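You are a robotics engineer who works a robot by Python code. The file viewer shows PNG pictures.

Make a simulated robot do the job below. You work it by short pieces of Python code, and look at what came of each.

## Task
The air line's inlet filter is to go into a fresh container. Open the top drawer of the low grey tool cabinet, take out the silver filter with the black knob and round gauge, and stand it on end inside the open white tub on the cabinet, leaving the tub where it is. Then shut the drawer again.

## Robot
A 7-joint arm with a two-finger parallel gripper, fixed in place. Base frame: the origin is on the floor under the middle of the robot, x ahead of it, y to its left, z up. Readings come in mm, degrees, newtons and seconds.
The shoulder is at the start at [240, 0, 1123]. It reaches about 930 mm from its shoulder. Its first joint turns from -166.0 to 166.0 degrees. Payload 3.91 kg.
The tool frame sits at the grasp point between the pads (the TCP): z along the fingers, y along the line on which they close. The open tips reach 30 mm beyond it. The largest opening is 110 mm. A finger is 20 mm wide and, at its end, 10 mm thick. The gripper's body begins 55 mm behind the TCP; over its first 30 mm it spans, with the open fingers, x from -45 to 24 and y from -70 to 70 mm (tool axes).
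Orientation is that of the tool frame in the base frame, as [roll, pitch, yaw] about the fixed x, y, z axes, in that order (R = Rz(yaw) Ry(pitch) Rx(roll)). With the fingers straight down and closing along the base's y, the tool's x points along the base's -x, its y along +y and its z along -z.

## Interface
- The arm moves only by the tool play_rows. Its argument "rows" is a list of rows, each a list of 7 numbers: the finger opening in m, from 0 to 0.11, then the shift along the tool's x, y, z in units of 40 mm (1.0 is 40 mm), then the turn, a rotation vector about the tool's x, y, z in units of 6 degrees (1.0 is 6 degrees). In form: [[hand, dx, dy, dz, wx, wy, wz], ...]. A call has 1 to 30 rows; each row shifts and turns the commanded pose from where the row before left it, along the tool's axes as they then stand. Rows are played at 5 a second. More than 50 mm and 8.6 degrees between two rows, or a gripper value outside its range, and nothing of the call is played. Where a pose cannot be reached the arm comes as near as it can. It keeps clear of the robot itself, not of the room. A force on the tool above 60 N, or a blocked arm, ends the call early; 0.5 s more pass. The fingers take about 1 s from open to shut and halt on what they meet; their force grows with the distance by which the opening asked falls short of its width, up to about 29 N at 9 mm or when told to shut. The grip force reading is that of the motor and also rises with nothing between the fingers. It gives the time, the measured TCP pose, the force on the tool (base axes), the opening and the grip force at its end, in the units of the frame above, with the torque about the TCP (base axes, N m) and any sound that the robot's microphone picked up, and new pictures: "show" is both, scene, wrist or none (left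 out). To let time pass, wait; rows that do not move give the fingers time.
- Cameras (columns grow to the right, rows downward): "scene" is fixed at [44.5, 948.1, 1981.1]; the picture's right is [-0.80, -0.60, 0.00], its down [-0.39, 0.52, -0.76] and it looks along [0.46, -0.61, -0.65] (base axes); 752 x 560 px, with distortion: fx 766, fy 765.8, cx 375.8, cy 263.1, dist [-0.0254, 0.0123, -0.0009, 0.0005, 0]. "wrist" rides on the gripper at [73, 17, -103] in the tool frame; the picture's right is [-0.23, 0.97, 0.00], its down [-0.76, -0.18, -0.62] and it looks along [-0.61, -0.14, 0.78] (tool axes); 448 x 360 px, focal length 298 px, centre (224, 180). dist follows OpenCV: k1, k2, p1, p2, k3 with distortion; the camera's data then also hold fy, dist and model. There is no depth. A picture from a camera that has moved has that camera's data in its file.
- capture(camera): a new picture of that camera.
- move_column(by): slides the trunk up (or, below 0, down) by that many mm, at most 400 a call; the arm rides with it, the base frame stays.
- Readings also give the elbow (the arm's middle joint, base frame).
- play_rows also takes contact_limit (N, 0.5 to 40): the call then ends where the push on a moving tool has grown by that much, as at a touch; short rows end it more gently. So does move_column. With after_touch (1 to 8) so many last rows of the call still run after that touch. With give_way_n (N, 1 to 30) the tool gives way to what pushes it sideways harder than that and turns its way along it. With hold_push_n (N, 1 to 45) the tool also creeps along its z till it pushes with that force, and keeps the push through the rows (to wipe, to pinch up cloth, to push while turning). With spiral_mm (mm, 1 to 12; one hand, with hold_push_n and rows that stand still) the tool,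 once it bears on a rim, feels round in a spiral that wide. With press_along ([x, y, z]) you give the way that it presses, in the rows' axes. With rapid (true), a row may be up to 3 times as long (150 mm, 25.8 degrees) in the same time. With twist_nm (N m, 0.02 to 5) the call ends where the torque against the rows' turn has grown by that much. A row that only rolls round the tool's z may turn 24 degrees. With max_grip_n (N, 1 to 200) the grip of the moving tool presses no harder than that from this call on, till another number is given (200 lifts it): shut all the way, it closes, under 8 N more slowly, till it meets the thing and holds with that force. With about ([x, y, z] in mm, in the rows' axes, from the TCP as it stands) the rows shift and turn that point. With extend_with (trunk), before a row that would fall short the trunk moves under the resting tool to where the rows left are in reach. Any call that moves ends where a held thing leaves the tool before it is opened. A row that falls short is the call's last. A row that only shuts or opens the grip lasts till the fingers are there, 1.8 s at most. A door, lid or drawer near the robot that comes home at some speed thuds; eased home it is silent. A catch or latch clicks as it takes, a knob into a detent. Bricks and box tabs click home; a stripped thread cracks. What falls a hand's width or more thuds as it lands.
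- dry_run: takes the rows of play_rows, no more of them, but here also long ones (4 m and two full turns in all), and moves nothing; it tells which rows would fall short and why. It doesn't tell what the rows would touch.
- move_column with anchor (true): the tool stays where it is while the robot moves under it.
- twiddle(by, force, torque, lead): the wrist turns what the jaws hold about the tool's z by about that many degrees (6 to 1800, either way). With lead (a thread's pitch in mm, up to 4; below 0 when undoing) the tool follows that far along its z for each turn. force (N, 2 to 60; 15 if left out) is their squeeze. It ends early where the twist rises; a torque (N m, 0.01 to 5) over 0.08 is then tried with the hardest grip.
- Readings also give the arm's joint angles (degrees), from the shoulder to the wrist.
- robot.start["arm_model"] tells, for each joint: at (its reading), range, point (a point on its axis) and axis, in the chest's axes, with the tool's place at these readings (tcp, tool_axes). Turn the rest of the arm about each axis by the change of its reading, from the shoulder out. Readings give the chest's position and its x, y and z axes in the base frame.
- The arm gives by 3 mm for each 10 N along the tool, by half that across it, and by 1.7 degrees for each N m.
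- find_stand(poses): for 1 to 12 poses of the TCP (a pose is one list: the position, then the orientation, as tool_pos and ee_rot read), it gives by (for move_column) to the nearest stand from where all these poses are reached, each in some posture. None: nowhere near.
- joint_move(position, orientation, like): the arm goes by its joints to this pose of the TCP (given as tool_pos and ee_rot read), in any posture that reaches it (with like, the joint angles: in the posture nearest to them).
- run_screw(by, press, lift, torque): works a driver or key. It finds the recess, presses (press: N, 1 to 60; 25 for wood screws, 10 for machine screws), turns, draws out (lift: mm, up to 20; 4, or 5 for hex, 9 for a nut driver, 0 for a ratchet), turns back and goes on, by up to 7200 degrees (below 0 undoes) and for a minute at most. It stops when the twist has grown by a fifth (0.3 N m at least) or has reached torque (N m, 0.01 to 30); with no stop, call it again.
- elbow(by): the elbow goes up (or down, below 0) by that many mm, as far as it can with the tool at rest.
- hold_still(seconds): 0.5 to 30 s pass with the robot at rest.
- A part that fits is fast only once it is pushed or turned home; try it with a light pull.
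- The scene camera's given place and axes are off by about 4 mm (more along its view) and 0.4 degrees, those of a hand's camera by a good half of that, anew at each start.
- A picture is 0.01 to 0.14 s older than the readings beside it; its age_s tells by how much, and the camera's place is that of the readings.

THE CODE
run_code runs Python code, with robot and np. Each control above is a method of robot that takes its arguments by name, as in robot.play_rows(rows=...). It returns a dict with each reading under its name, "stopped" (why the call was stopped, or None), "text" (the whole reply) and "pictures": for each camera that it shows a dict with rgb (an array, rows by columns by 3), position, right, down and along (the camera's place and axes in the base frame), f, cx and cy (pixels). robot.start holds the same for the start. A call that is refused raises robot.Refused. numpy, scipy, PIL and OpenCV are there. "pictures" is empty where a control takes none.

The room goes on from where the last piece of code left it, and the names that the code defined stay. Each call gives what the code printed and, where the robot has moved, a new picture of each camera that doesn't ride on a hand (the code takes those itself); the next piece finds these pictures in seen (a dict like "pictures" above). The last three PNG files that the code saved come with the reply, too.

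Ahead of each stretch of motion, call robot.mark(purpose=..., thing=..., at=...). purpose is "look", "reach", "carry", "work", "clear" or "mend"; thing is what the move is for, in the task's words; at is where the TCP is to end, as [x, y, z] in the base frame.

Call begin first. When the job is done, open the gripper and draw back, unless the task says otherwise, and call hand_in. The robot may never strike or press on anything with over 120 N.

Request:
begin()

```text
The code runs in /workdir/runs/start0.
time: 0.0
tool_pos: [487.9, 266.3, 1298.2]
ee_rot: [179.9, 0.1, 180.0]
contact_force: [-0.7, -0.5, -0.2]
wrist_torque: [0.01, 0.01, 0.0]
width: 109.8
grip_force: 0.0
joint angles: [14.8, 121.7, -53.9, 97.8, -49.4, 115.2, -76.9]
elbow: [535.7, -49.6, 1328.7]
trunk travel left (down, up): [-638.0, 45.0]
chest position: [139.2, -0.9, 1122.1]
chest axes: [[1.0, 0.0, 0.0], [0.0, 1.0, 0.0], [0.0, 0.0, 1.0]]
at 0 s; pictures: scene
```

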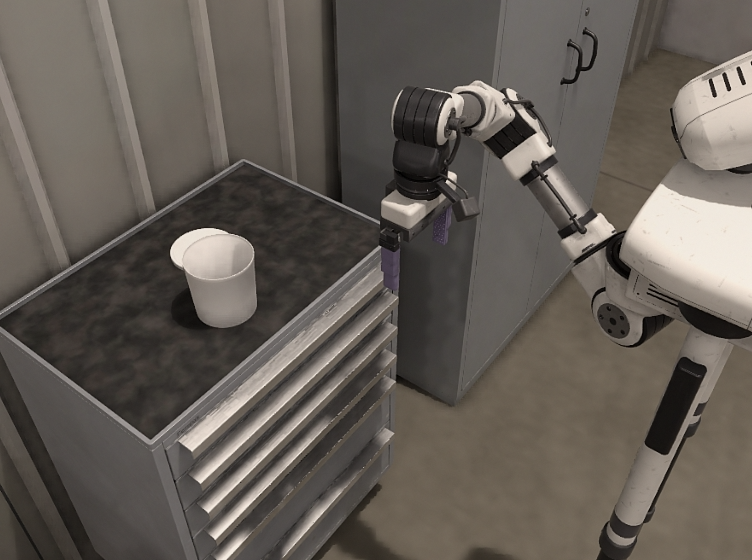

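```python
import numpy as np, cv2
from PIL import Image
print({k:v for k,v in robot.start.items() if k not in ('pictures',)})
s=robot.capture(camera='scene'); w=robot.capture(camera='wrist')
print(s['text']); print(w['text'])
S0=s['pictures']['scene']; W0=w['pictures']['wrist']
print({k:v for k,v in S0.items() if k!='rgb'}); print({k:v for k,v in W0.items() if k!='rgb'})
Image.fromarray(S0['rgb']).resize((1504,1120),Image.LANCZOS).save('s0.png')
Image.fromarray(W0['rgb']).resize((1344,1080),Image.LANCZOS).save('w0.png')
```

```text
{'stopped': None, 'text': 'time: 0.0\ntool_pos: [487.9, 266.3, 1298.2]\nee_rot: [179.9, 0.1, 180.0]\ncontact_force: [-0.7, -0.5, -0.2]\nwrist_torque: [0.01, 0.01, 0.0]\nwidth: 109.8\ngrip_force: 0.0\njoint angles: [14.8, 121.7, -53.9, 97.8, -49.4, 115.2, -76.9]\nelbow: [535.7, -49.6, 1328.7]\ntrunk travel left (down, up): [-638.0, 45.0]\nchest position: [139.2, -0.9, 1122.1]\nchest axes: [[1.0, 0.0, 0.0], [0.0, 1.0, 0.0], [0.0, 0.0, 1.0]]', 'time': 0.0, 'tool_pos': [487.9, 266.3, 1298.2], 'ee_rot': [179.9, 0.1, 180.0], 'contact_force': [-0.7, -0.5, -0.2], 'wrist_torque': [0.01, 0.01, 0.0], 'width': 109.8, 'grip_force': 0.0, 'joint angles': [14.8, 121.7, -53.9, 97.8, -49.4, 115.2, -76.9], 'elbow': [535.7, -49.6, 1328.7], 'trunk travel left (down, up)': [-638.0, 45.0], 'chest position': [139.2, -0.9, 1122.1], 'chest axes': [[1.0, 0.0, 0.0], [0.0, 1.0, 0.0], [0.0, 0.0, 1.0]], 'arm_model': {'at': [14.8, 121.74, -53.93, 97.82, -49.39, 115.16, -76.94], 'range': [[-164.0, 164.0], [-66.0, 124.0], [-147.0, 147.0], [2.0, 147.0], [-164.0, 164.0], [-115.0, 115.0], [-172.0, 172.0]], 'point': [[100.0, 0.0, 100.0], [100.0, 0.0, 0.0], [188.8, -23.5, 56.8], [392.7, -47.8, 207.0], [397.5, 50.3, 276.7], [347.6, 266.3, 380.7], [347.6, 266.2, 310.7]], 'axis': [[0.0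, 0.0, -1.0], [-0.2554, -0.9668, 0.0], [0.8222, -0.2172, 0.5261], [-0.5615, -0.4607, 0.6874], [-0.204, 0.8821, 0.4245], [-0.9743, -0.2254, 0.0], [0.0002, -0.0007, -1.0]], 'slides': [False, False, False, False, False, False, False], 'tcp': [347.6, 266.1, 175.7], 'tool_axes': [[-1.0, 0.0006, -0.0002], [0.0006, 1.0, -0.0007], [0.0002, -0.0007, -1.0]]}}
taken
taken
{'position': array([  44.5,  948.1, 1981.1]), 'right': array([-0.7999, -0.6002,  0.    ]), 'down': array([-0.3897,  0.5194, -0.7605]), 'along': array([ 0.4564, -0.6083, -0.6494]), 'f': 766.0, 'cx': 375.8, 'cy': 263.1, 'fy': 765.8, 'dist': array([-0.0254,  0.0123, -0.0009,  0.0005,  0.    ]), 'model': 'radial', 'age_s': 0.094}
{'position': array([ 414.9,  284.2, 1400.3]), 'right': array([ 2.257e-01,  9.742e-01, -7.000e-04]), 'down': array([ 0.7619, -0.1761,  0.6234]), 'along': array([ 0.6072, -0.1411, -0.7819]), 'f': 298.3, 'cx': 224.0, 'cy': 180.0, 'age_s': 0.081}
at 0 s; pictures: s0.png, w0.png
```

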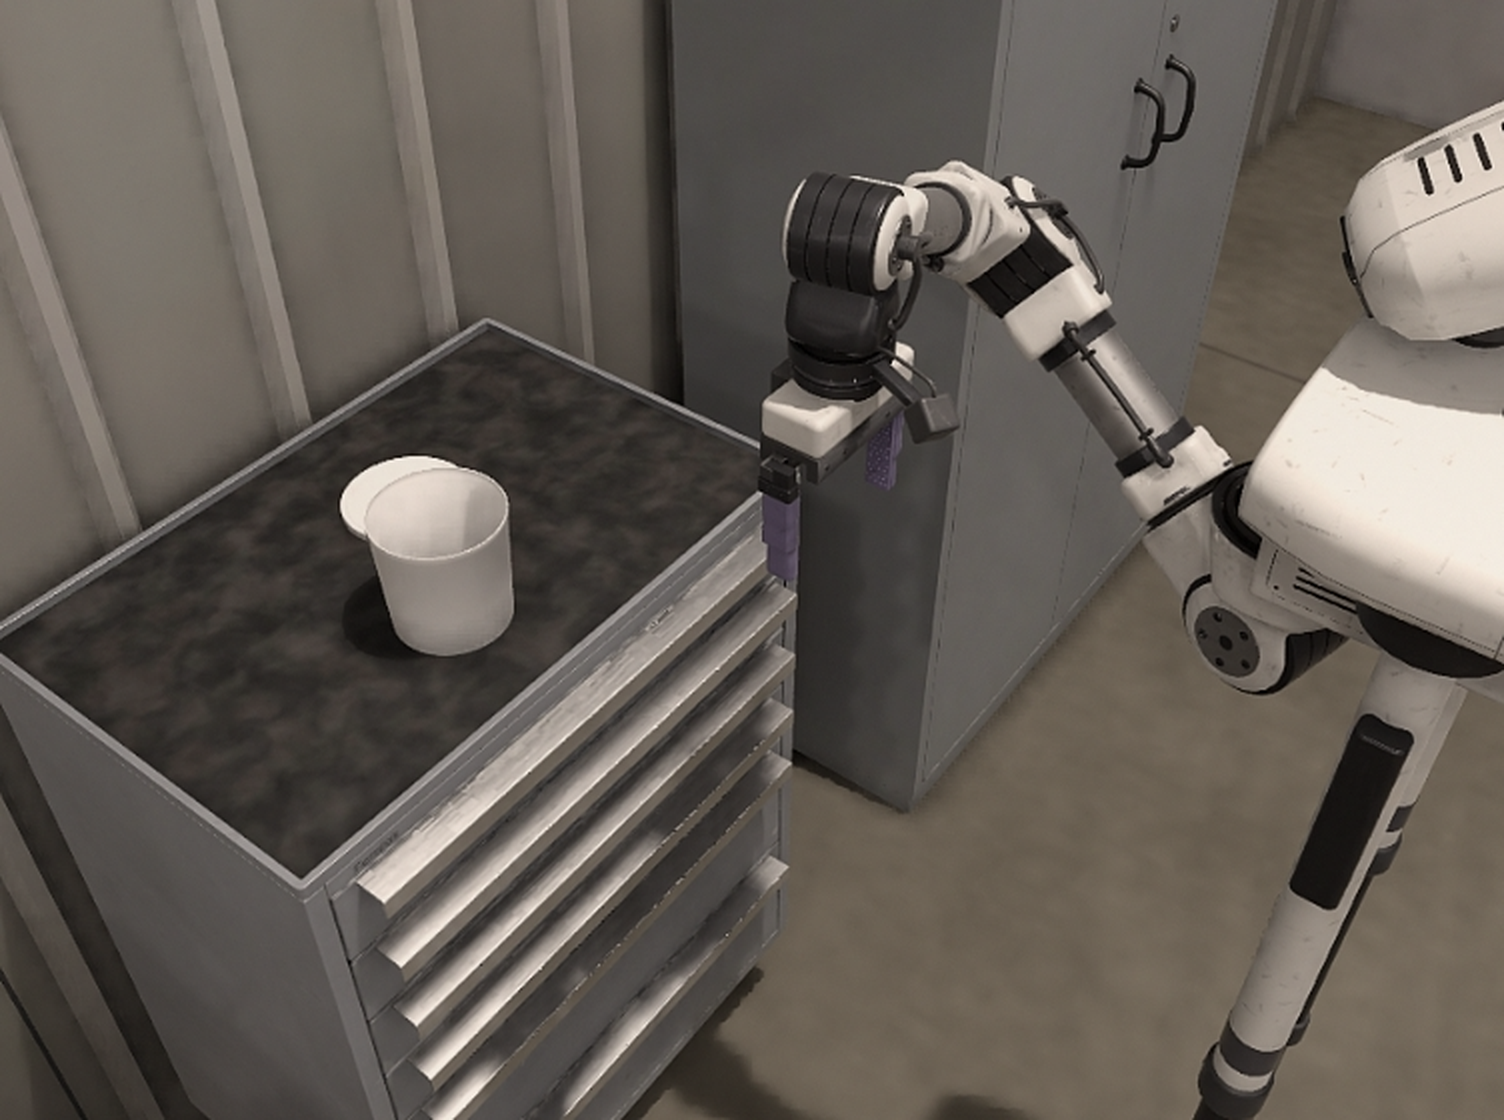

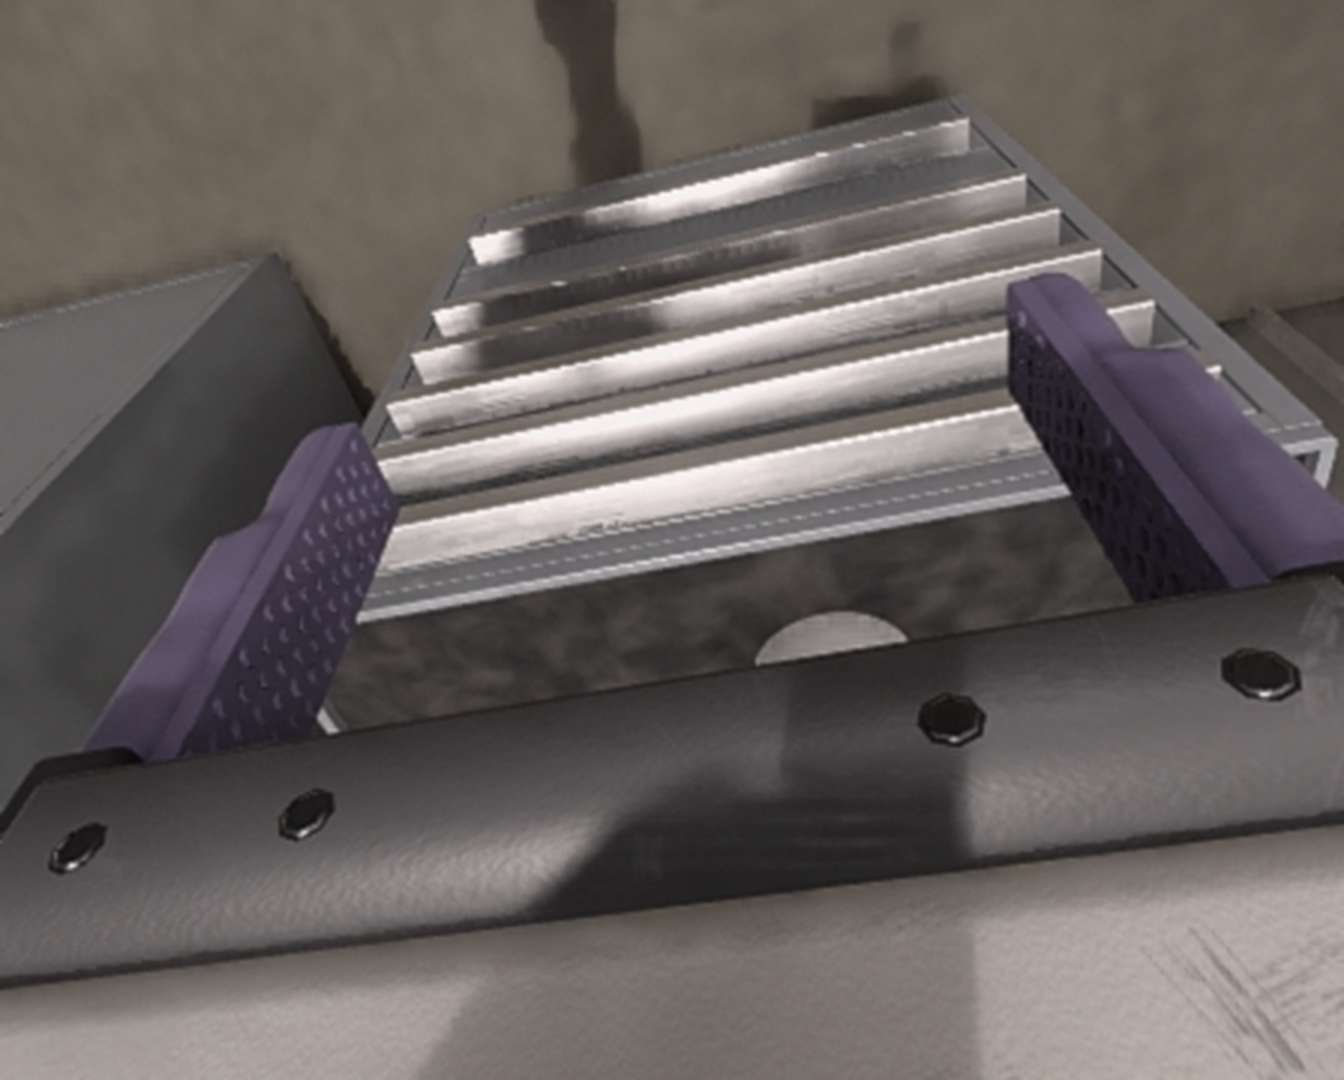

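```python
from scipy.spatial.transform import Rotation as Rot
from PIL import ImageDraw
def crop(P,x0,y0,x1,y1,sc,name,grid=10,pts=None,gain=1.0):
    a=P['rgb'] if isinstance(P,dict) else P
    a=np.clip(255*(a/255.)**(1/gain),0,255).astype(np.uint8)
    im=Image.fromarray(a[y0:y1,x0:x1]).resize(((x1-x0)*sc,(y1-y0)*sc),Image.BICUBIC)
    d=ImageDraw.Draw(im)
    if grid:
        for x in range((x0//grid+1)*grid,x1,grid):
            X=(x-x0+.5)*sc; d.line([(X,0),(X,8)],fill='yellow'); d.text((X+2,8),str(x),fill='yellow')
        for y in range((y0//grid+1)*grid,y1,grid):
            Y=(y-y0+.5)*sc; d.line([(0,Y),(8,Y)],fill='yellow'); d.text((10,Y-5),str(y),fill='yellow')
    if pts is not None:
        for p in pts:
            X=(p[0]-x0+.5)*sc;Y=(p[1]-y0+.5)*sc
            d.ellipse([X-2,Y-2,X+2,Y+2],fill='red')
    im.save(name)
def ray(P,u,v):
    if 'dist' in P:
        K=np.array([[P['f'],0,P['cx']],[0,P['fy'],P['cy']],[0,0,1]])
        x,y=cv2.undistortPoints(np.array([[[u,v]]],float),K,np.array(P['dist']))[0,0]
    else:
        x=(u-P['cx'])/P['f'];y=(v-P['cy'])/P['f']
    d=x*P['right']+y*P['down']+P['along']
    return np.array(P['position'],float),d/np.linalg.norm(d)
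def proj(P,X):
    X=np.atleast_2d(np.array(X,float))-P['position']
    c=np.stack([X@P['right'],X@P['down'],X@P['along']],1)
    K=np.array([[P['f'],0,P['cx']],[0,P.get('fy',P['f']),P['cy']],[0,0,1]])
    uv,_=cv2.projectPoints(c,np.zeros(3),np.zeros(3),K,np.array(P.get('dist',np.zeros(5)),float))
    return uv[:,0,:]
def tri(*obs):
    A=np.zeros((3,3));b=np.zeros(3);rs=[]
    for P,u,v in obs:
        o,d=ray(P,u,v);M=np.eye(3)-np.outer(d,d);A+=M;b+=M@o;rs.append((o,M))
    X=np.linalg.solve(A,b)
    return X.round(1),[round(float(np.linalg.norm(M@(X-o))),1) for o,M in rs]
def onplane(P,u,v,ax,val):
    o,d=ray(P,u,v);return (o+d*(val-o[ax])/d[ax]).round(1)
def avg(cam,n=8):
    L=[robot.capture(camera=cam)['pictures'][cam] for i in range(n)]
    P=dict(L[-1]);P['rgb']=np.mean([l['rgb'] for l in L],0).round().astype(np.uint8);return P
S0=avg('scene');W0=avg('wrist')
crop(S0,135,400,255,530,9,'a.png')
crop(S0,330,220,430,360,8,'b.png')
crop(W0,290,20,448,180,7,'c.png')
```

```text
at 0 s; pictures: a.png, b.png, c.png
```

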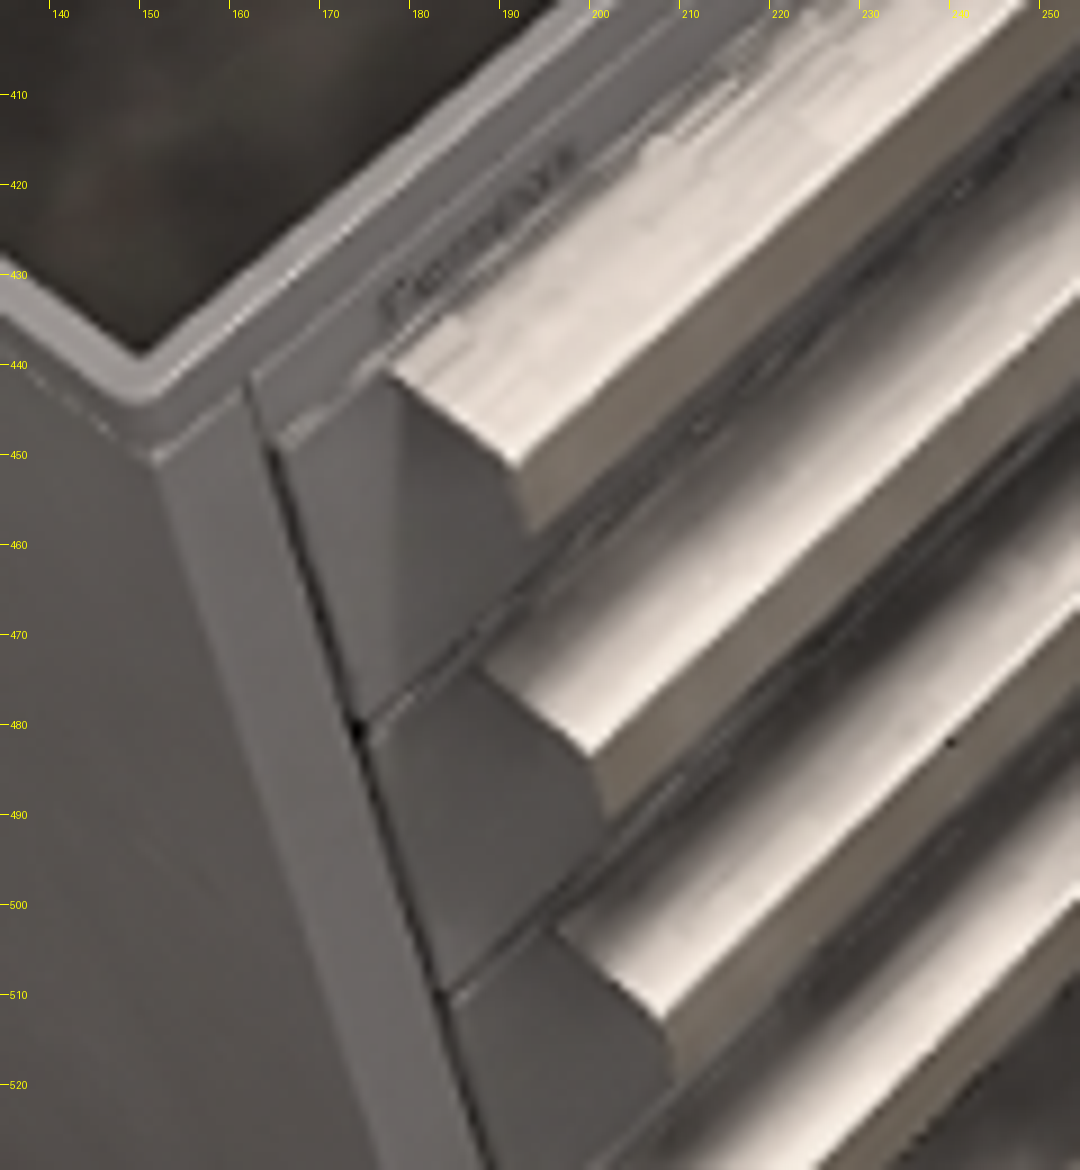

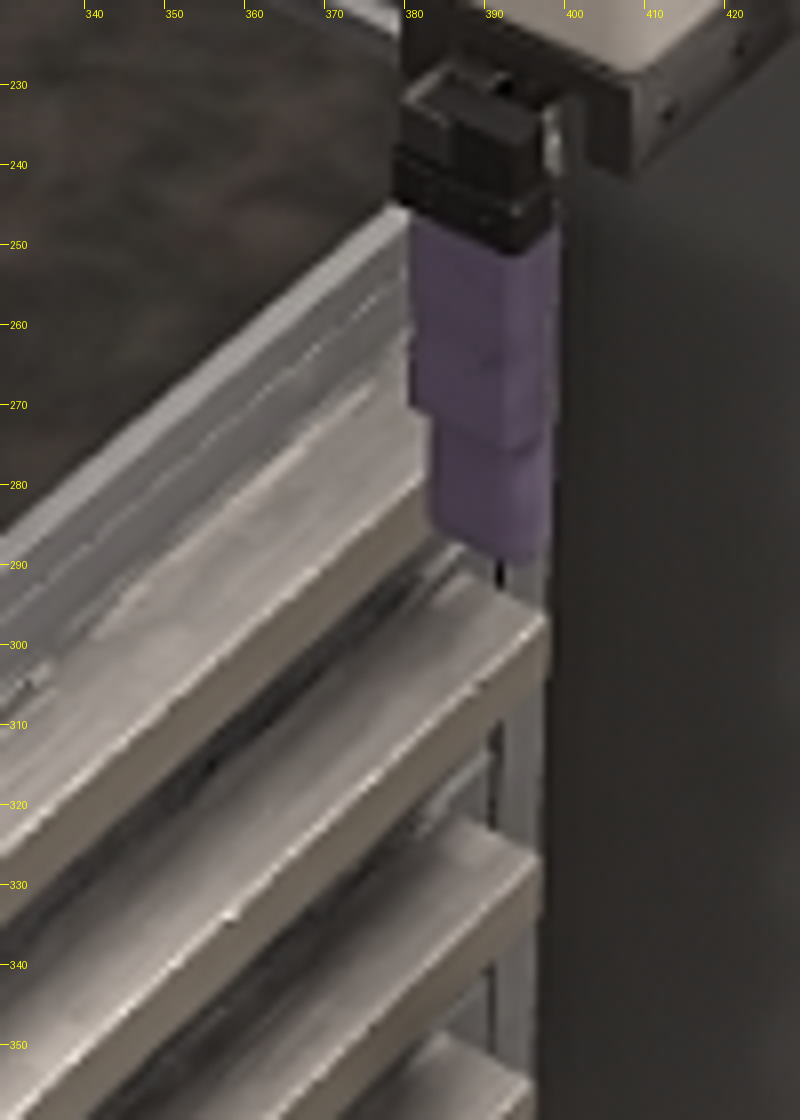

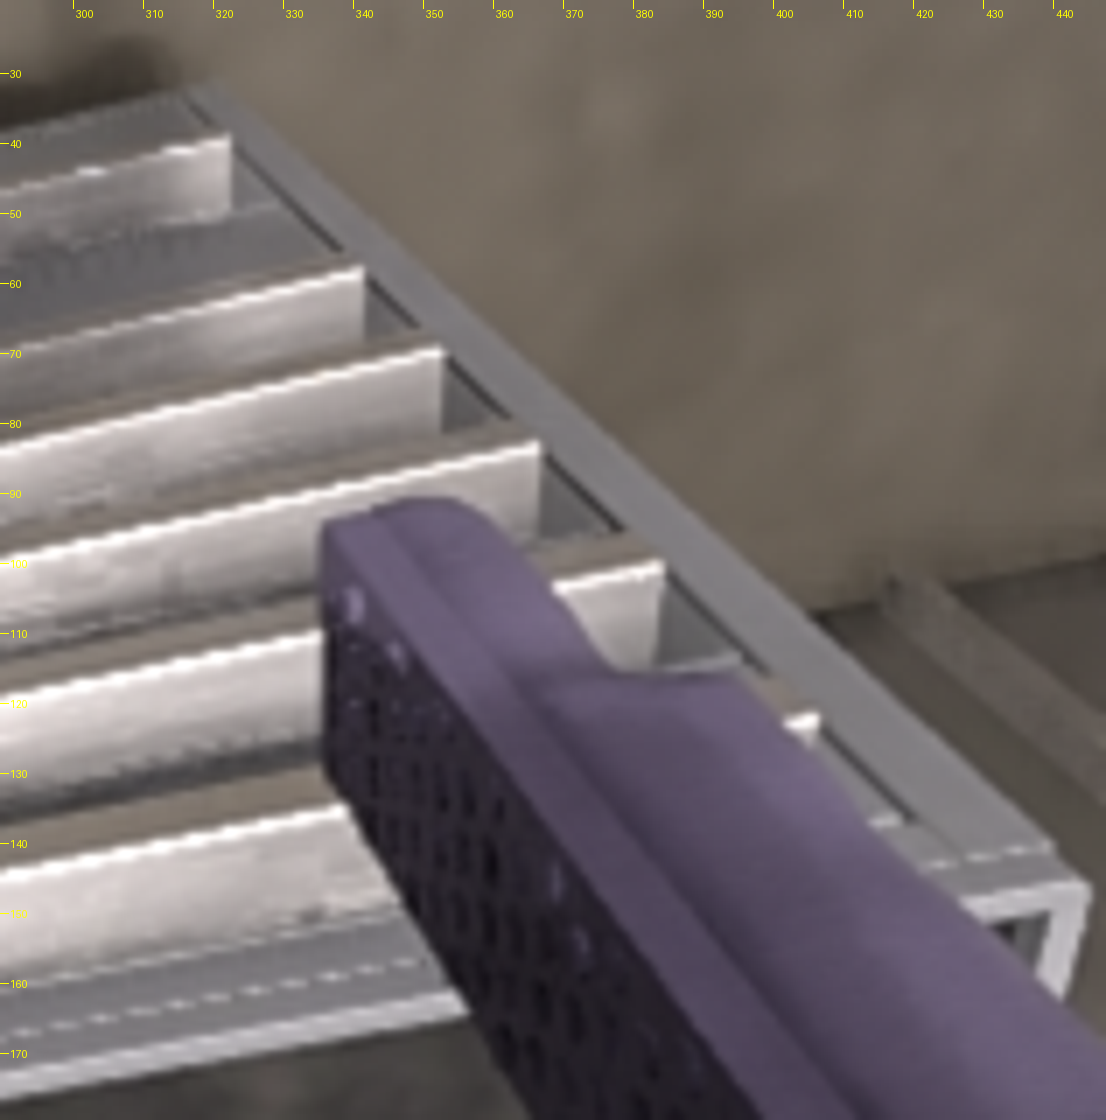

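```python
print('h1 L',tri((S0,191.5,451),(W0,406.5,121.5)))
print('h2 L',tri((S0,200,483.5),(W0,384.3,99.7)))
print('h3 L',tri((S0,208,513),(W0,366.7,82.7)))
print('top corner',tri((S0,149.5,445),(W0,445.5,145.5)))
crop(W0,100,50,220,220,7,'a.png')
crop(S0,150,215,280,340,8,'b.png')
crop(S0,150,440,410,560,5,'c.png')
```

```text
h1 L (array([723.6, 533.4, 943.2]), [6.3, 6.3])
h2 L (array([723.3, 533.6, 852.6]), [5.9, 5.9])
h3 L (array([723.1, 533.4, 761.8]), [5.3, 5.3])
top corner (array([759.2, 581.6, 981.9]), [6.3, 6.3])
at 0 s; pictures: a.png, b.png, c.png
```

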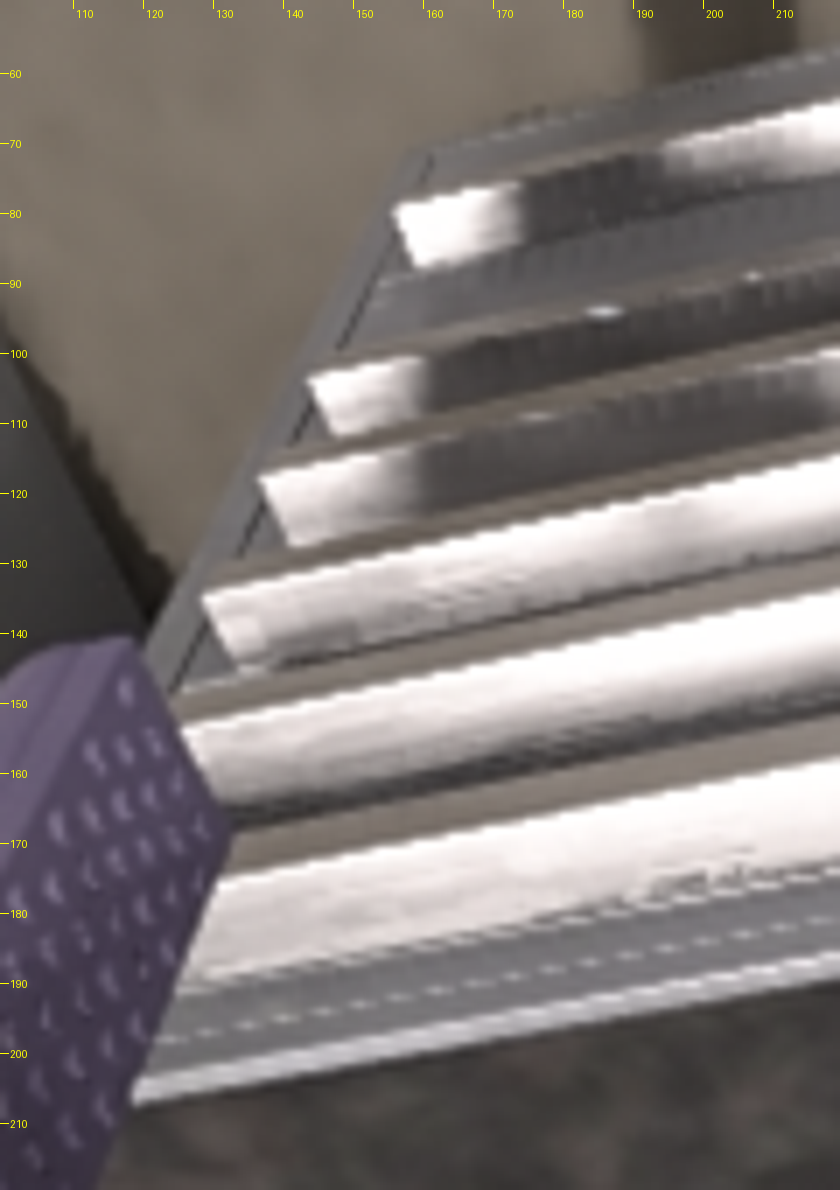

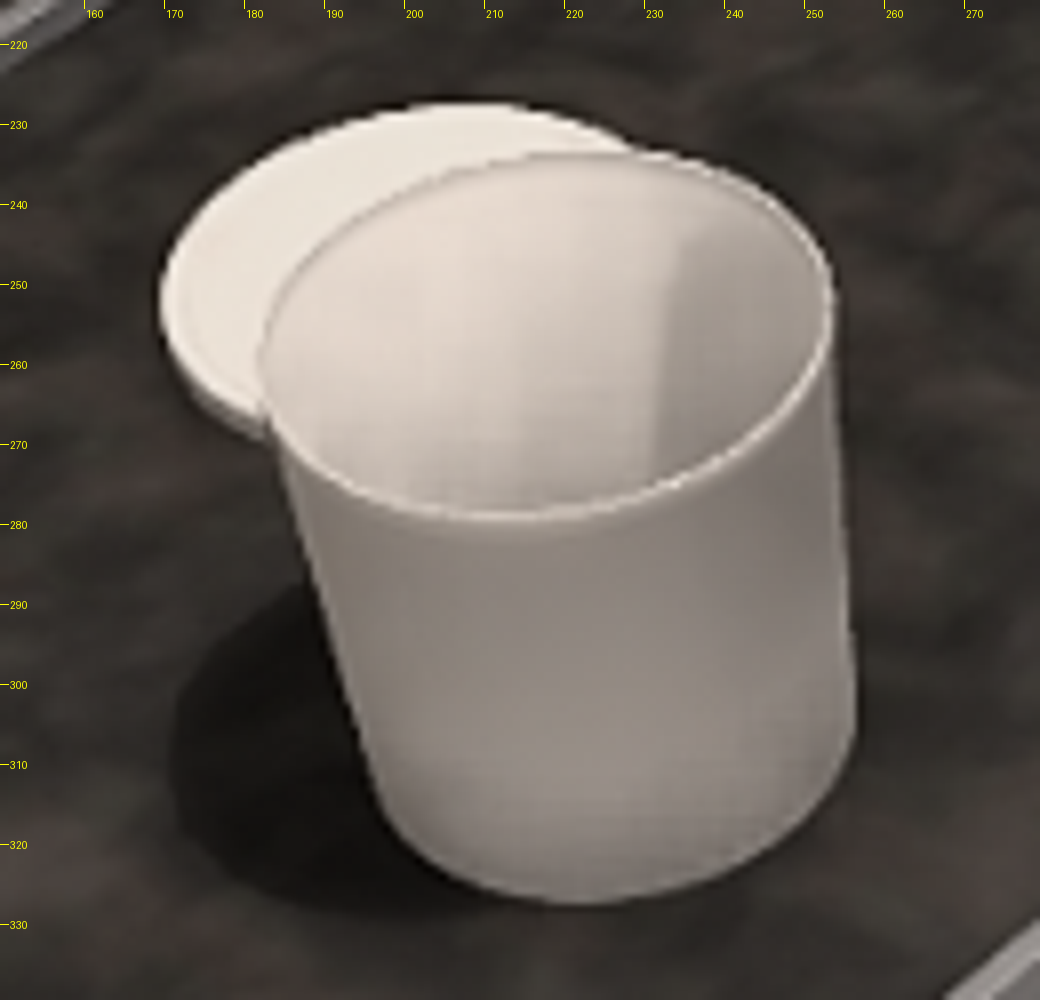

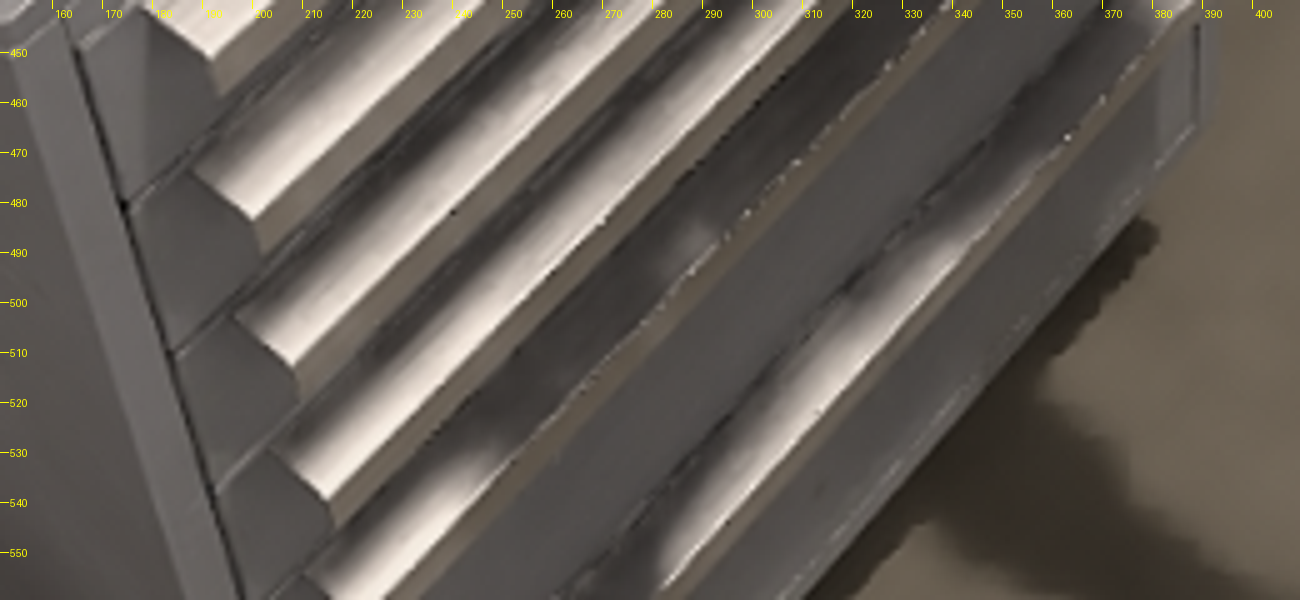

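```python
from scipy.optimize import least_squares
print('h3 R',tri((S0,397,327),(W0,128.3,135)))
print('h4 R',tri((S0,396,354.5),(W0,136.5,117.8)))
crop(S0,360,340,420,480,8,'a.png')
R0=Rot.from_euler('xyz',robot.start['ee_rot'],degrees=True).as_matrix();p0=np.array(robot.start['tool_pos'])
tips=[p0+R0@np.array([sx*10,sy*yy,30]) for sx in(-1,1) for sy in(-1,1) for yy in (55,65)]
crop(S0,365,165,490,300,8,'b.png',pts=proj(S0,tips))
crop(W0,0,60,448,280,3,'c.png',grid=20,pts=proj(W0,tips))
print(proj(W0,tips))
```

```text
h3 R (array([695.3,   2. , 821.3]), [2.6, 2.6])
h4 R (array([698.6,  -2.1, 730.2]), [2.7, 2.7])
[[129.21337303 168.55613387]
 [112.46854125 171.80945654]
 [334.62773137 128.64655478]
 [355.4740877  124.59635443]
 [112.79251357 137.68485369]
 [ 94.8772983  141.48197585]
 [334.58314987  90.67642383]
 [357.30220067  85.86113079]]
at 0 s; pictures: a.png, b.png, c.png
```

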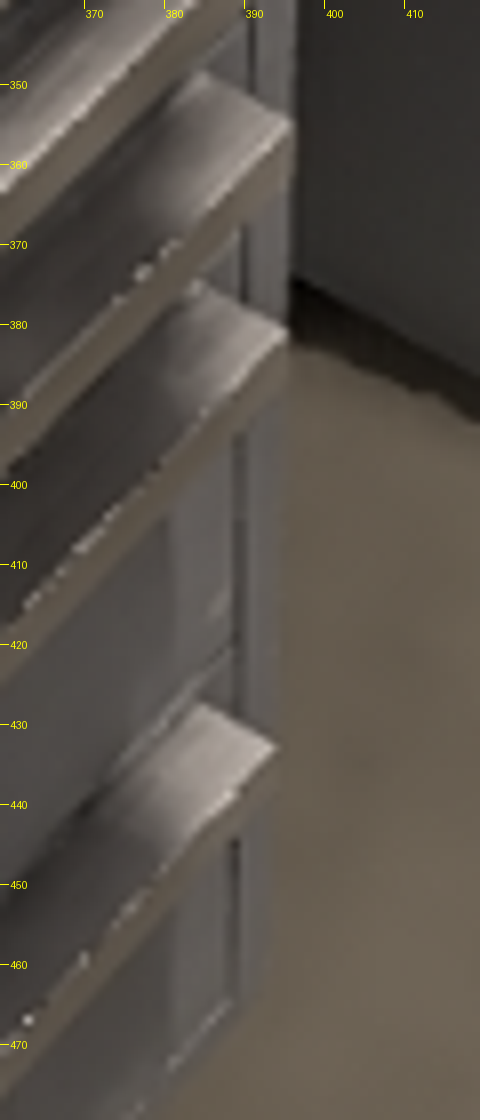

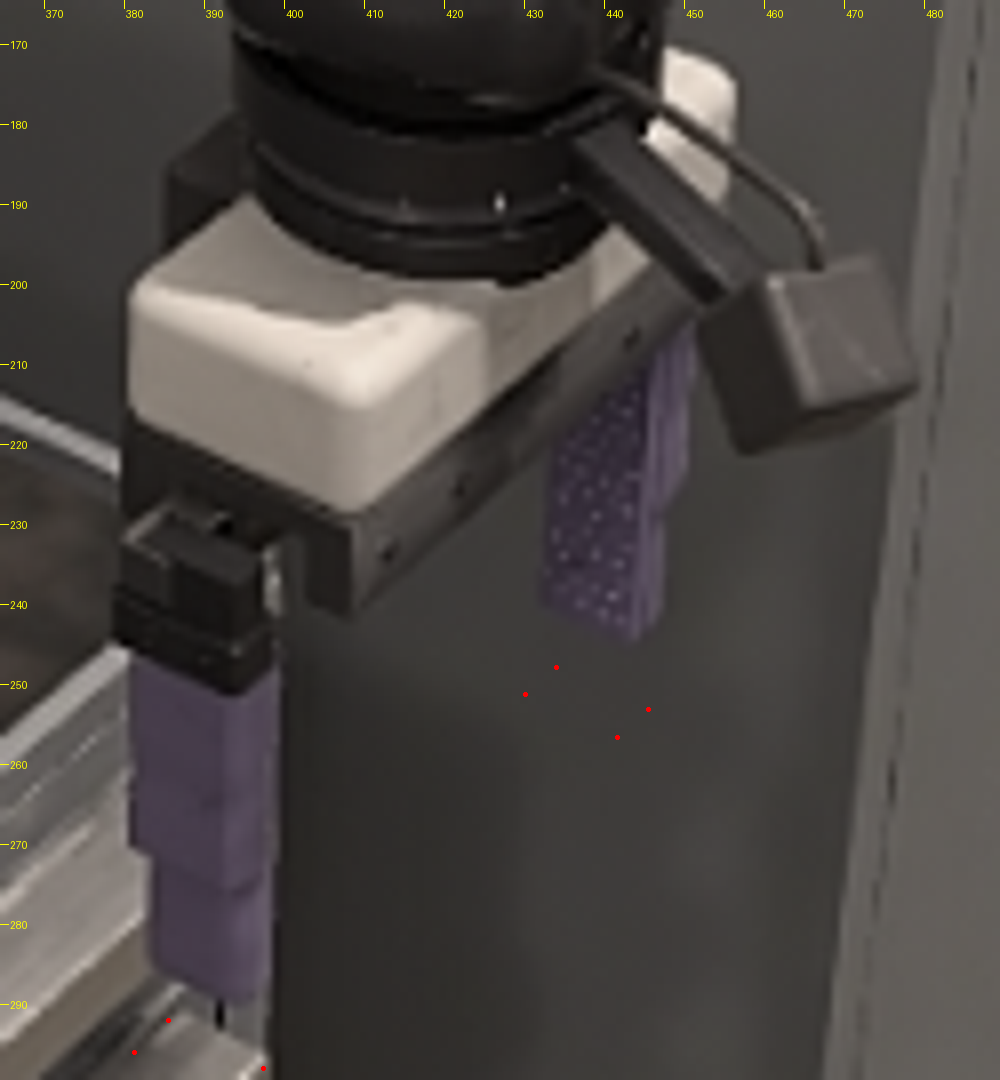

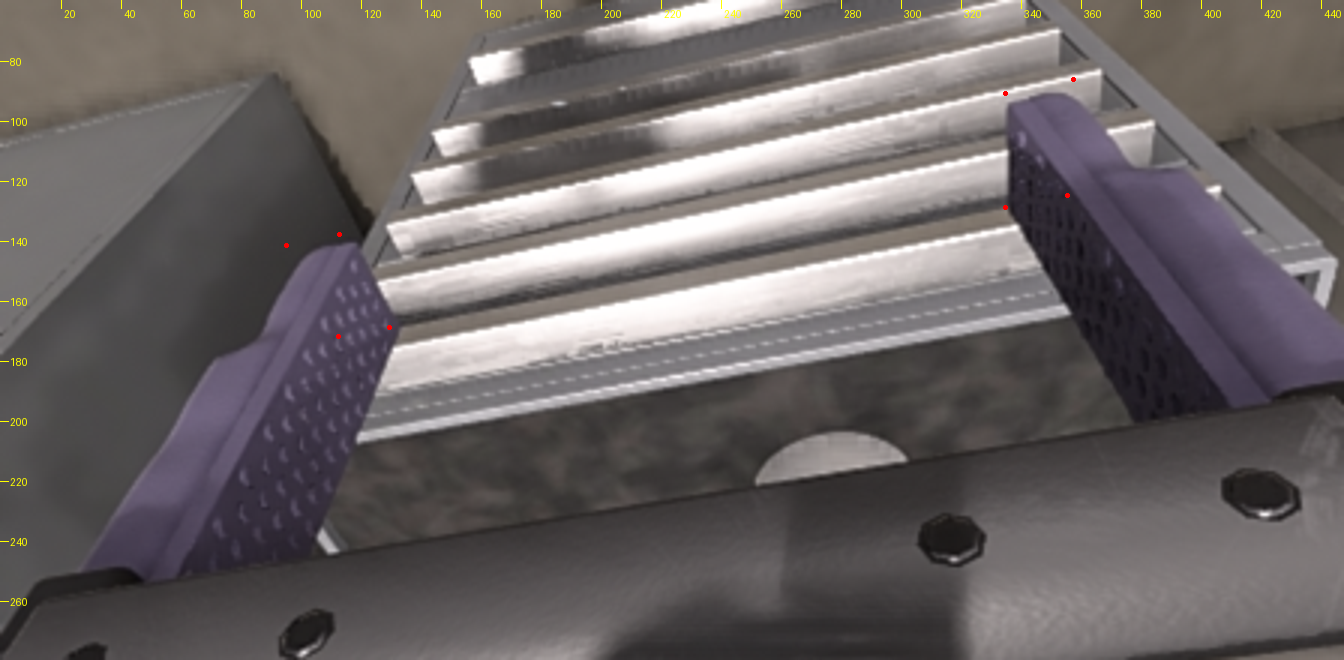

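```python
def corr(P,c):
    # c: rotvec(deg, camera axes), shift (mm, camera axes)
    A=np.stack([P['right'],P['down'],P['along']],1)
    u,_,vt=np.linalg.svd(A);A=u@vt
    B=A@Rot.from_rotvec(np.radians(c[:3])).as_matrix()
    Q=dict(P);Q['position']=P['position']+A@np.array(c[3:6]);Q['right'],Q['down'],Q['along']=B.T
    return Q
obsS={('L',0):(191.5,451),('L',1):(200,483.5),('L',2):(208,513),('L',3):(215.3,539.5),('R',1):(397.8,297),('R',2):(397,327),('R',3):(396.2,355),('R',4):(395.4,381),('R',5):(393.8,432.8)}
obsW={('L',0):(406.5,121.5),('L',1):(384.3,99.7),('L',2):(366.7,82.7),('L',3):(352.8,69),('L',4):(341.5,57.6),('L',5):(322.5,38.7),('R',2):(128.3,135),('R',3):(136.5,117.8),('R',4):(143.3,103.7),('R',5):(155.5,79)}
def T0(v): return p0+R0@np.array(v,float)
def res0(x):
    cs,cw=x[:6],x[6:12];L=x[12:14];Rr=x[14:16];z=x[16:22];C=x[22:25]
    S=corr(S0,cs);W=corr(W0,cw);r=[]
    for ob,P in((obsS,S),(obsW,W)):
        for (sd,i),uv in ob.items():
            X=np.r_[L if sd=='L' else Rr,z[i]];r+=list((proj(P,X)[0]-uv)/0.5)
    r+=list((proj(S,C)[0]-(149.5,445))/0.7)+list((proj(W,C)[0]-(445.5,145.5))/0.7)
    r+=list((proj(S,T0([-9,-54.5,29.5]))[0]-(432.3,239.7))/1.2)+list((proj(S,T0([9,-54.5,29.5]))[0]-(443.5,245))/1.2)
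    for v,uv in(([9,-54.5,29.5],(118,140.5)),([-9,-54.5,29.5],(132.7,167)),([9,54.5,29.5],(335.3,94)),([-9,54.5,29.5],(336,130))):
        r+=list((proj(W,T0(v))[0]-uv)/1.5)
    r+=list(cs[:3]/0.4)+list(cs[3:]/np.array([4,4,6]))+list(cw[:3]/0.25)+list(cw[3:]/2.2)
    return np.array(r)
x0=np.r_[np.zeros(12),720,530,720,-20,940,850,760,670,580,400,760,580,980]
f=least_squares(res0,x0);xb=f.x
sd=np.sqrt(np.diag(np.linalg.inv(f.jac.T@f.jac)))
np.set_printoptions(suppress=True,linewidth=150)
print(xb.round(2));print(sd.round(2));print(f.fun.round(1))
cS,cW=xb[:6],xb[6:12]
S=corr(S0,cS);W=corr(W0,cW)
zt=xb[24];zh=xb[16]
print('top corners',onplane(S,149.5,445,2,zt),onplane(S,243.3,159.3,2,zt),onplane(S,379,245,2,zt),onplane(S,0,330,2,zt),onplane(S,0,311,2,zt))
print('handle root',onplane(S,177.7,440.6,2,zh),'lip bottom',onplane(S,193.5,459.5,0,xb[12]))
```

```text
[ -0.52  -0.1   -0.21  -0.85   6.09   0.2   -0.01   0.01   0.04  -1.41  -0.28  -1.15 729.16 541.85 731.78 -41.57 923.28 829.01 735.25 641.8  548.85
 342.68 763.87 590.49 965.18]
[0.11 0.13 0.15 2.76 2.52 5.96 0.11 0.14 0.15 0.55 0.5  0.92 2.51 1.96 2.71 3.08 3.46 4.15 4.79 5.46 6.24 7.79 2.83 2.29 3.41]
[-0.1  0.4  0.3  0.2  0.1 -0.3 -0.2  0.  -0.  -0.3 -0.1 -0.  -0.1 -0.   0.  -0.1  0.3 -0.   0.1  0.4 -0.2  0.   0.3 -0.2  0.2 -0.2 -0.   0.2 -0.6
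  0.1 -0.4 -0.7  0.  -0.1  0.5 -0.1  0.4  0.5 -0.2 -0.2 -0.  -0.3  0.3  0.8 -0.4  0.3 -0.2  0.  -0.3  0.7  0.3  0.4 -0.2 -1.  -1.3 -0.3 -0.5 -0.2
  1.5  0.  -0.   0.   0.2 -0.6 -0.1 -0.5]
top corners [763.5 590.6 965.2] [1222.2  -86.6  965.2] [772.1 -26.3 965.2] [1179.4  590.2  965.2] [1224.   561.8  965.2]
handle root [762.9 541.3 923.3] lip bottom [729.2 542.2 900.4]
at 0 s; pictures: none, as the robot has not moved
```

```python
from scipy.spatial.transform import Slerp
# tub rim + base fit
rim=[(181.5,259),(185,249.5),(195,241),(210,235),(224,233.3),(240,236),(250,243),(253.8,252),(251,261.5),(243,270.5),(230,277),(213,279.8),(198,277.8),(187,271.5)]
base=[(197.5,316),(203,322),(212,326),(222,327.3),(235,325.3),(246,320),(253.5,312.5),(256.7,304)]
def circ(P,pts,z):
    X=np.array([onplane(P,u,v,2,z)[:2] for u,v in pts])
    f=least_squares(lambda c:np.hypot(*(X-c[:2]).T)-c[2],np.r_[X.mean(0),60]);return f.x.round(1),np.abs(f.fun).max().round(1)
for z in (955,960,965):print('base',z,circ(S,base,z))
for z in (1080,1090,1100,1110,1120):print('rim',z,circ(S,rim,z))
print('base in wrist',[onplane(W,u,v,2,958) for u,v in((252,219),(262,207.5),(279,203.3),(295,207),(302,213))])

AM=robot.start['arm_model']
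def fk(q,chest=np.array([139.2,-0.9,1122.1])):
    R=np.eye(3);t=np.zeros(3);pts=[]
    for i in range(7):
        p=np.array(AM['point'][i]);a=np.array(AM['axis'][i]);a=a/np.linalg.norm(a)
        pts.append(R@p+t+chest)
        Ri=Rot.from_rotvec(a*np.radians(q[i]-AM['at'][i])).as_matrix()
        t=t+R@(p-Ri@p);R=R@Ri
    return R@np.array(AM['tcp'])+t+chest,R@np.array(AM['tool_axes']).T,np.array(pts)
LO,HI=np.array(AM['range']).T
def ik(p,R,q0,chest=np.array([139.2,-0.9,1122.1]),w=0.02):
    q0=np.clip(q0,LO+.01,HI-.01)
    def r(q):
        a,B,_=fk(q,chest);return np.r_[a-p,np.degrees(Rot.from_matrix(B@R.T).as_rotvec())*3,w*(q-q0)]
    f=least_squares(r,q0,bounds=(LO,HI));return f.x,np.linalg.norm(f.fun[:6])
def pose(r): return np.array(r['tool_pos'],float),Rot.from_euler('xyz',r['ee_rot'],degrees=True).as_matrix()
def frame(z,y):
    z=np.array(z,float);z/=np.linalg.norm(z);y=np.array(y,float);y-=z*(y@z);y/=np.linalg.norm(y);return np.stack([np.cross(y,z),y,z],1)
def eul(R): return Rot.from_matrix(R).as_euler('xyz',degrees=True).round(2).tolist()
def torows(p,R,seq):
    rows=[]
    for (p2,R2,h) in seq:
        rows.append([float(h)]+(R.T@(p2-p)/40).tolist()+(np.degrees(Rot.from_matrix(R.T@R2).as_rotvec())/6).tolist());p,R=p2,R2
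    return rows
def line(p,R,p2,R2,h,step=40,ang=7.5,n=None):
    p=np.array(p,float);p2=np.array(p2,float);rv=Rot.from_matrix(R.T@R2).as_rotvec()
    n=n or max(1,int(np.ceil(max(np.linalg.norm(p2-p)/step,np.degrees(np.linalg.norm(rv))/ang))))
    return [(p+(p2-p)*k/n,R@Rot.from_rotvec(rv*k/n).as_matrix(),h) for k in range(1,n+1)]
last=robot.start
for sg in (1,-1):
  for yg in (250,330):
    Rg=frame([1,0,0],[0,0,sg])
    seq=line(p0,R0,[660,yg,912],Rg,0.055)
    seq+=line(seq[-1][0],Rg,[725,yg,912],Rg,0.055,n=1)
    seq+=line(seq[-1][0],Rg,[375,yg,912],Rg,0.055,n=7)
    print(sg,yg,len(seq),robot.dry_run(rows=torows(p0,R0,seq))['text'])
    q=np.array(last['joint angles'])
    for i,(a,B,h) in enumerate(seq):
        q,e=ik(a,B,q)
        if i in(len(seq)-8,len(seq)-1):print('  ',a,q.round(0),round(e,1),fk(q)[2][3].round(0))
```

```text
base 955 (array([903. , 285.4,  57.7]), np.float64(0.3))
base 960 (array([898.9, 288.7,  57.5]), np.float64(0.2))
base 965 (array([894.7, 291.9,  57.2]), np.float64(0.2))
rim 1080 (array([902.7, 284.9,  64.6]), np.float64(0.7))
rim 1090 (array([893.1, 292.3,  63.9]), np.float64(0.7))
rim 1100 (array([883.5, 299.8,  63.1]), np.float64(0.7))
rim 1110 (array([873.9, 307.2,  62.4]), np.float64(0.7))
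rim 1120 (array([864.3, 314.7,  61.7]), np.float64(0.7))
base in wrist [array([874.3, 237. , 958. ]), array([845.6, 262.7, 958. ]), array([841.8, 298. , 958. ]), array([859.5, 328.7, 958. ]), array([880.2, 341.5, 958. ])]
1 250 24 would fall short: row 19, 20, 21, 22, 23, 24 (row 19: joint 3, 6 at its end (1 is at the shoulder); short by 22.0 mm and 1.0 degrees; another posture of the arm reaches the last pose; with extend_with the robot looks for a place from which the rows are in reach)
   [725. 250. 912.] [  -9.  111. -147.  118. -160.  105.   62.] 0.0 [ 579.   73. 1222.]
   [375. 250. 912.] [ -67.  114. -147.  138.  -88.  115.  108.] 18.2 [ 354.  321. 1240.]
1 330 24 would fall short: row 20, 21, 22, 23, 24 (row 20: joint 3, 6 at its end (1 is at the shoulder); short by 21.0 mm and 0.0 degrees; another posture of the arm reaches the last pose; with extend_with the robot looks for a place from which the rows are in reach)
   [725. 330. 912.] [ -12.  104. -138.  108. -161.  105.   51.] 0.0 [ 581.   99. 1183.]
   [375. 330. 912.] [ -68.  115. -147.  126.  -94.  115.   94.] 15.5 [ 349.  320. 1247.]
-1 250 25 would fall short: row 20, 21, 22, 23, 24, 25 (row 20: joint 3, 6 at its end (1 is at the shoulder); short by 26.0 mm and 0.0 degrees; the last pose is in reach with the trunk moved by -50.0 mm; with extend_with the robot looks for a place from which the rows are in reach)
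   [725. 250. 912.] [  -9.  111. -147.  118. -160.  104. -117.] 0.0 [ 578.   75. 1223.]
   [375. 250. 912.] [ -67.  114. -147.  138.  -88.  115.  -72.] 18.2 [ 354.  321. 1240.]
-1 330 25 would fall short: row 21, 22, 23, 24, 25 (row 21: joint 3, 6 at its end (1 is at the shoulder); short by 23.0 mm and 0.0 degrees; another posture of the arm reaches the last pose; with extend_with the robot looks for a place from which the rows are in reach)
   [725. 330. 912.] [ -20.  110. -147.  108. -152.  101. -119.] 0.0 [ 559.  139. 1217.]
   [375. 330. 912.] [ -68.  115. -147.  126.  -94.  115.  -86.] 15.5 [ 349.  320. 1247.]
at 0 s; pictures: scene
```

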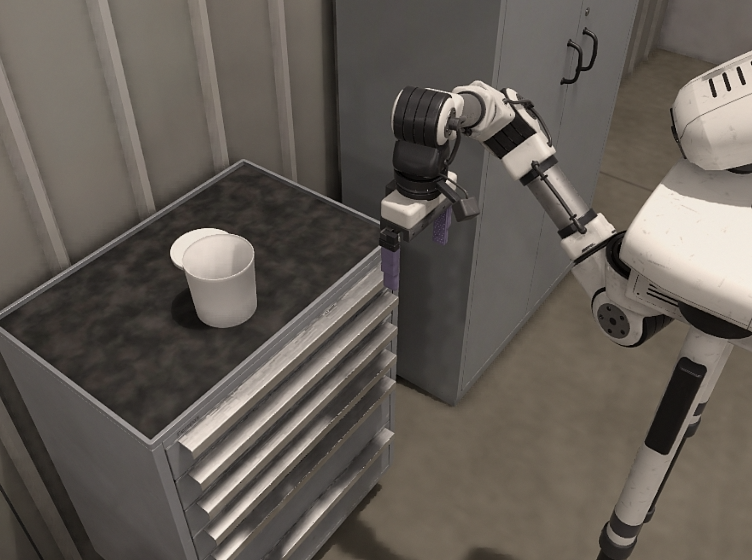

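```python
CH=np.array([139.2,-0.9,1122.1])
def ik3(p,R,q3,q0,chest=CH):
    idx=[0,1,3,4,5,6];q0=np.clip(np.array(q0,float),LO+.01,HI-.01)
    def full(x):
        q=np.zeros(7);q[idx]=x;q[2]=q3;return q
    def r(x):
        a,B,_=fk(full(x),chest);return np.r_[a-p,np.degrees(Rot.from_matrix(B@R.T).as_rotvec())*3]
    f=least_squares(r,q0[idx],max_nfev=40);return full(f.x),np.linalg.norm(f.fun)
import time
t=time.time()
for yg,yaw in ((250,0),(330,0),(330,20),(400,30)):
    Rg=frame([np.cos(np.radians(yaw)),np.sin(np.radians(yaw)),0],[0,0,1])
    q=np.array(last['joint angles'])
    for a,B,h in line(p0,R0,[725,yg,912],Rg,0,n=6): q,e=ik3(a,B,-54,q)
    qs=q
    print('yg',yg,'yaw',yaw)
    for q3 in (-120,-90,-60,-30,0,30):
        q=qs;out=[]
        for x in (725,575,425):
            q,e=ik3(np.array([x,yg,912.]),Rg,q3,q);out.append(str(q.round(0).astype(int))+str(fk(q)[2][3].round(-1).astype(int)))
        print('  ',*out)
print(time.time()-t)
```

```text
yg 250 yaw 0
   [  16   83 -120  118 -195  106   23][ 590  -70 1060] [  19   60 -120  133 -222  122   -1][540 -70 930] [  -4   51 -120  136 -240  148  -17][510  50 880]
   [  59  -19  -90  118 -242   33  -54][210 120 780] [  25    0  -90  127 -255   82  -40][250  30 760] [  -2    0  -90  130 -273  108  -41][240  30 760]
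   [  16    4  -60  118 -240   52  -39][290  20 760] [  19  -38  -60  133 -267   29  -40][ 50  90 830] [  -4  -51  -60  136 -300   46  -17][-30  10 880]
   [ -12    2  -30  118 -241   51  -40][280  30 760] [ -28  -15  -30  133 -258   58  -35][170 -20 770] [ -57  -22  -30  137 -277   81  -28][170 -80 780]
   [ -42    2    0  118 -241   50  -41][270  30 760] [ -62  -13    0  133 -255   66  -33][220 -40 760] [ -94  -19    0  137 -272   94  -29][250 -80 770]
   [ -71    2   30  118 -241   49  -41][270  30 760] [ -97  -15   30  133 -252   75  -30][270 -60 770] [-132  -22   30  137 -267  107  -29][320 -70 780]
yg 330 yaw 0
   [   1   87 -120  108 -184  108   29][ 600   20 1080] [  -7   81 -120  122 -186  132   27][ 590   70 1050] [ -28   77 -120  125 -172  155   40][ 530  190 1020]
   [  14   42  -90  108 -226   88  -13][480 -30 860] [  21    0  -90  121 -259   73  -32][250  30 760] [  -3    0  -90  122 -272   97  -33][240  30 760]
   [   1   18  -60  108 -241   68  -28][370  30 790] [  -7   -3  -60  122 -260   69  -33][240  30 760] [ -28  -11  -60  125 -277   83  -30][180   0 770]
   [ -23   12  -30  108 -246   60  -32][330  60 780] [ -38   -2  -30  122 -259   71  -32][240  30 760] [ -62   -6  -30  125 -273   90  -30][220   0 760]
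   [ -50   10    0  108 -248   55  -35][300  70 770] [ -68   -1    0  122 -259   71  -32][250  20 760] [ -93   -5    0  125 -272   93  -30][240   0 760]
   [ -76   12   30  108 -251   50  -37][280 100 780] [ -99   -2   30  122 -258   72  -32][250  20 760] [-125   -6   30  126 -270   96  -30][260   0 760]
yg 330 yaw 20
   [  82   -8 -120  115 -215   32  -66][260  70 770] [  44   27 -120  131 -236   72  -26][370 -80 790] [  -2   51 -120  135 -233  125  -12][510  40 880]
   [  65  -28  -90  115 -191   23 -108][200 170 800] [  25    0  -90  127 -240   66  -47][250  30 760] [  -3    0  -90  129 -260   92  -41][240  30 760]
   [  14    8  -60  115 -221   40  -49][310  10 770] [  13  -27  -60  131 -234   27  -64][100  60 790] [  -2  -51  -60  135 -286   25  -29][-30  20 880]
   [ -13    5  -30  115 -220   37  -54][290  30 770] [ -27  -12  -30  131 -240   43  -46][190 -10 760] [ -55  -20  -30  136 -265   62  -32][170 -70 770]
   [ -42    4    0  115 -219   36  -57][290  40 770] [ -61  -11    0  131 -240   49  -41][220 -30 760] [ -91  -17    0  136 -261   74  -30][240 -70 770]
   [ -70    5   30  115 -218   35  -60][280  50 770] [ -95  -12   30  131 -240   55  -37][260 -50 760] [-128  -20   30  136 -256   85  -28][310 -60 770]
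yg 400 yaw 30
   [  84  -17 -120  109 -195   26  -91][260 120 780] [  53    9 -120  124 -232   49  -41][290 -10 760] [  17   26 -120  131 -244   87  -25][380 -10 790]
   [  21   41  -90  109 -217   53  -17][470 -50 850] [  26    0  -90  123 -231   50  -49][250  30 760] [  -1    0  -90  126 -253   76  -39][240  30 760]
   [   7   17  -60  109 -215   38  -46][360  10 780] [   2   -9  -60  124 -229   37  -56][200  30 760] [ -14  -26  -60  131 -260   38  -42][ 90 -10 790]
   [ -17   11  -30  109 -211   34  -58][330  50 770] [ -31   -5  -30  124 -231   41  -50][230  10 760] [ -55  -12  -30  131 -255   57  -36][200 -30 760]
   [ -44   10    0  109 -208   31  -66][310  70 770] [ -62   -4    0  124 -231   43  -48][240  10 760] [ -88  -10    0  131 -253   63  -34][240 -30 760]
   [ -71   11   30  109 -204   29  -74][290  90 770] [ -93   -5   30  124 -231   45  -46][260   0 760] [-122  -12   30  131 -251   70  -32][280 -30 760]
1.0491020679473877
at 0 s; pictures: none, as the robot has not moved
```

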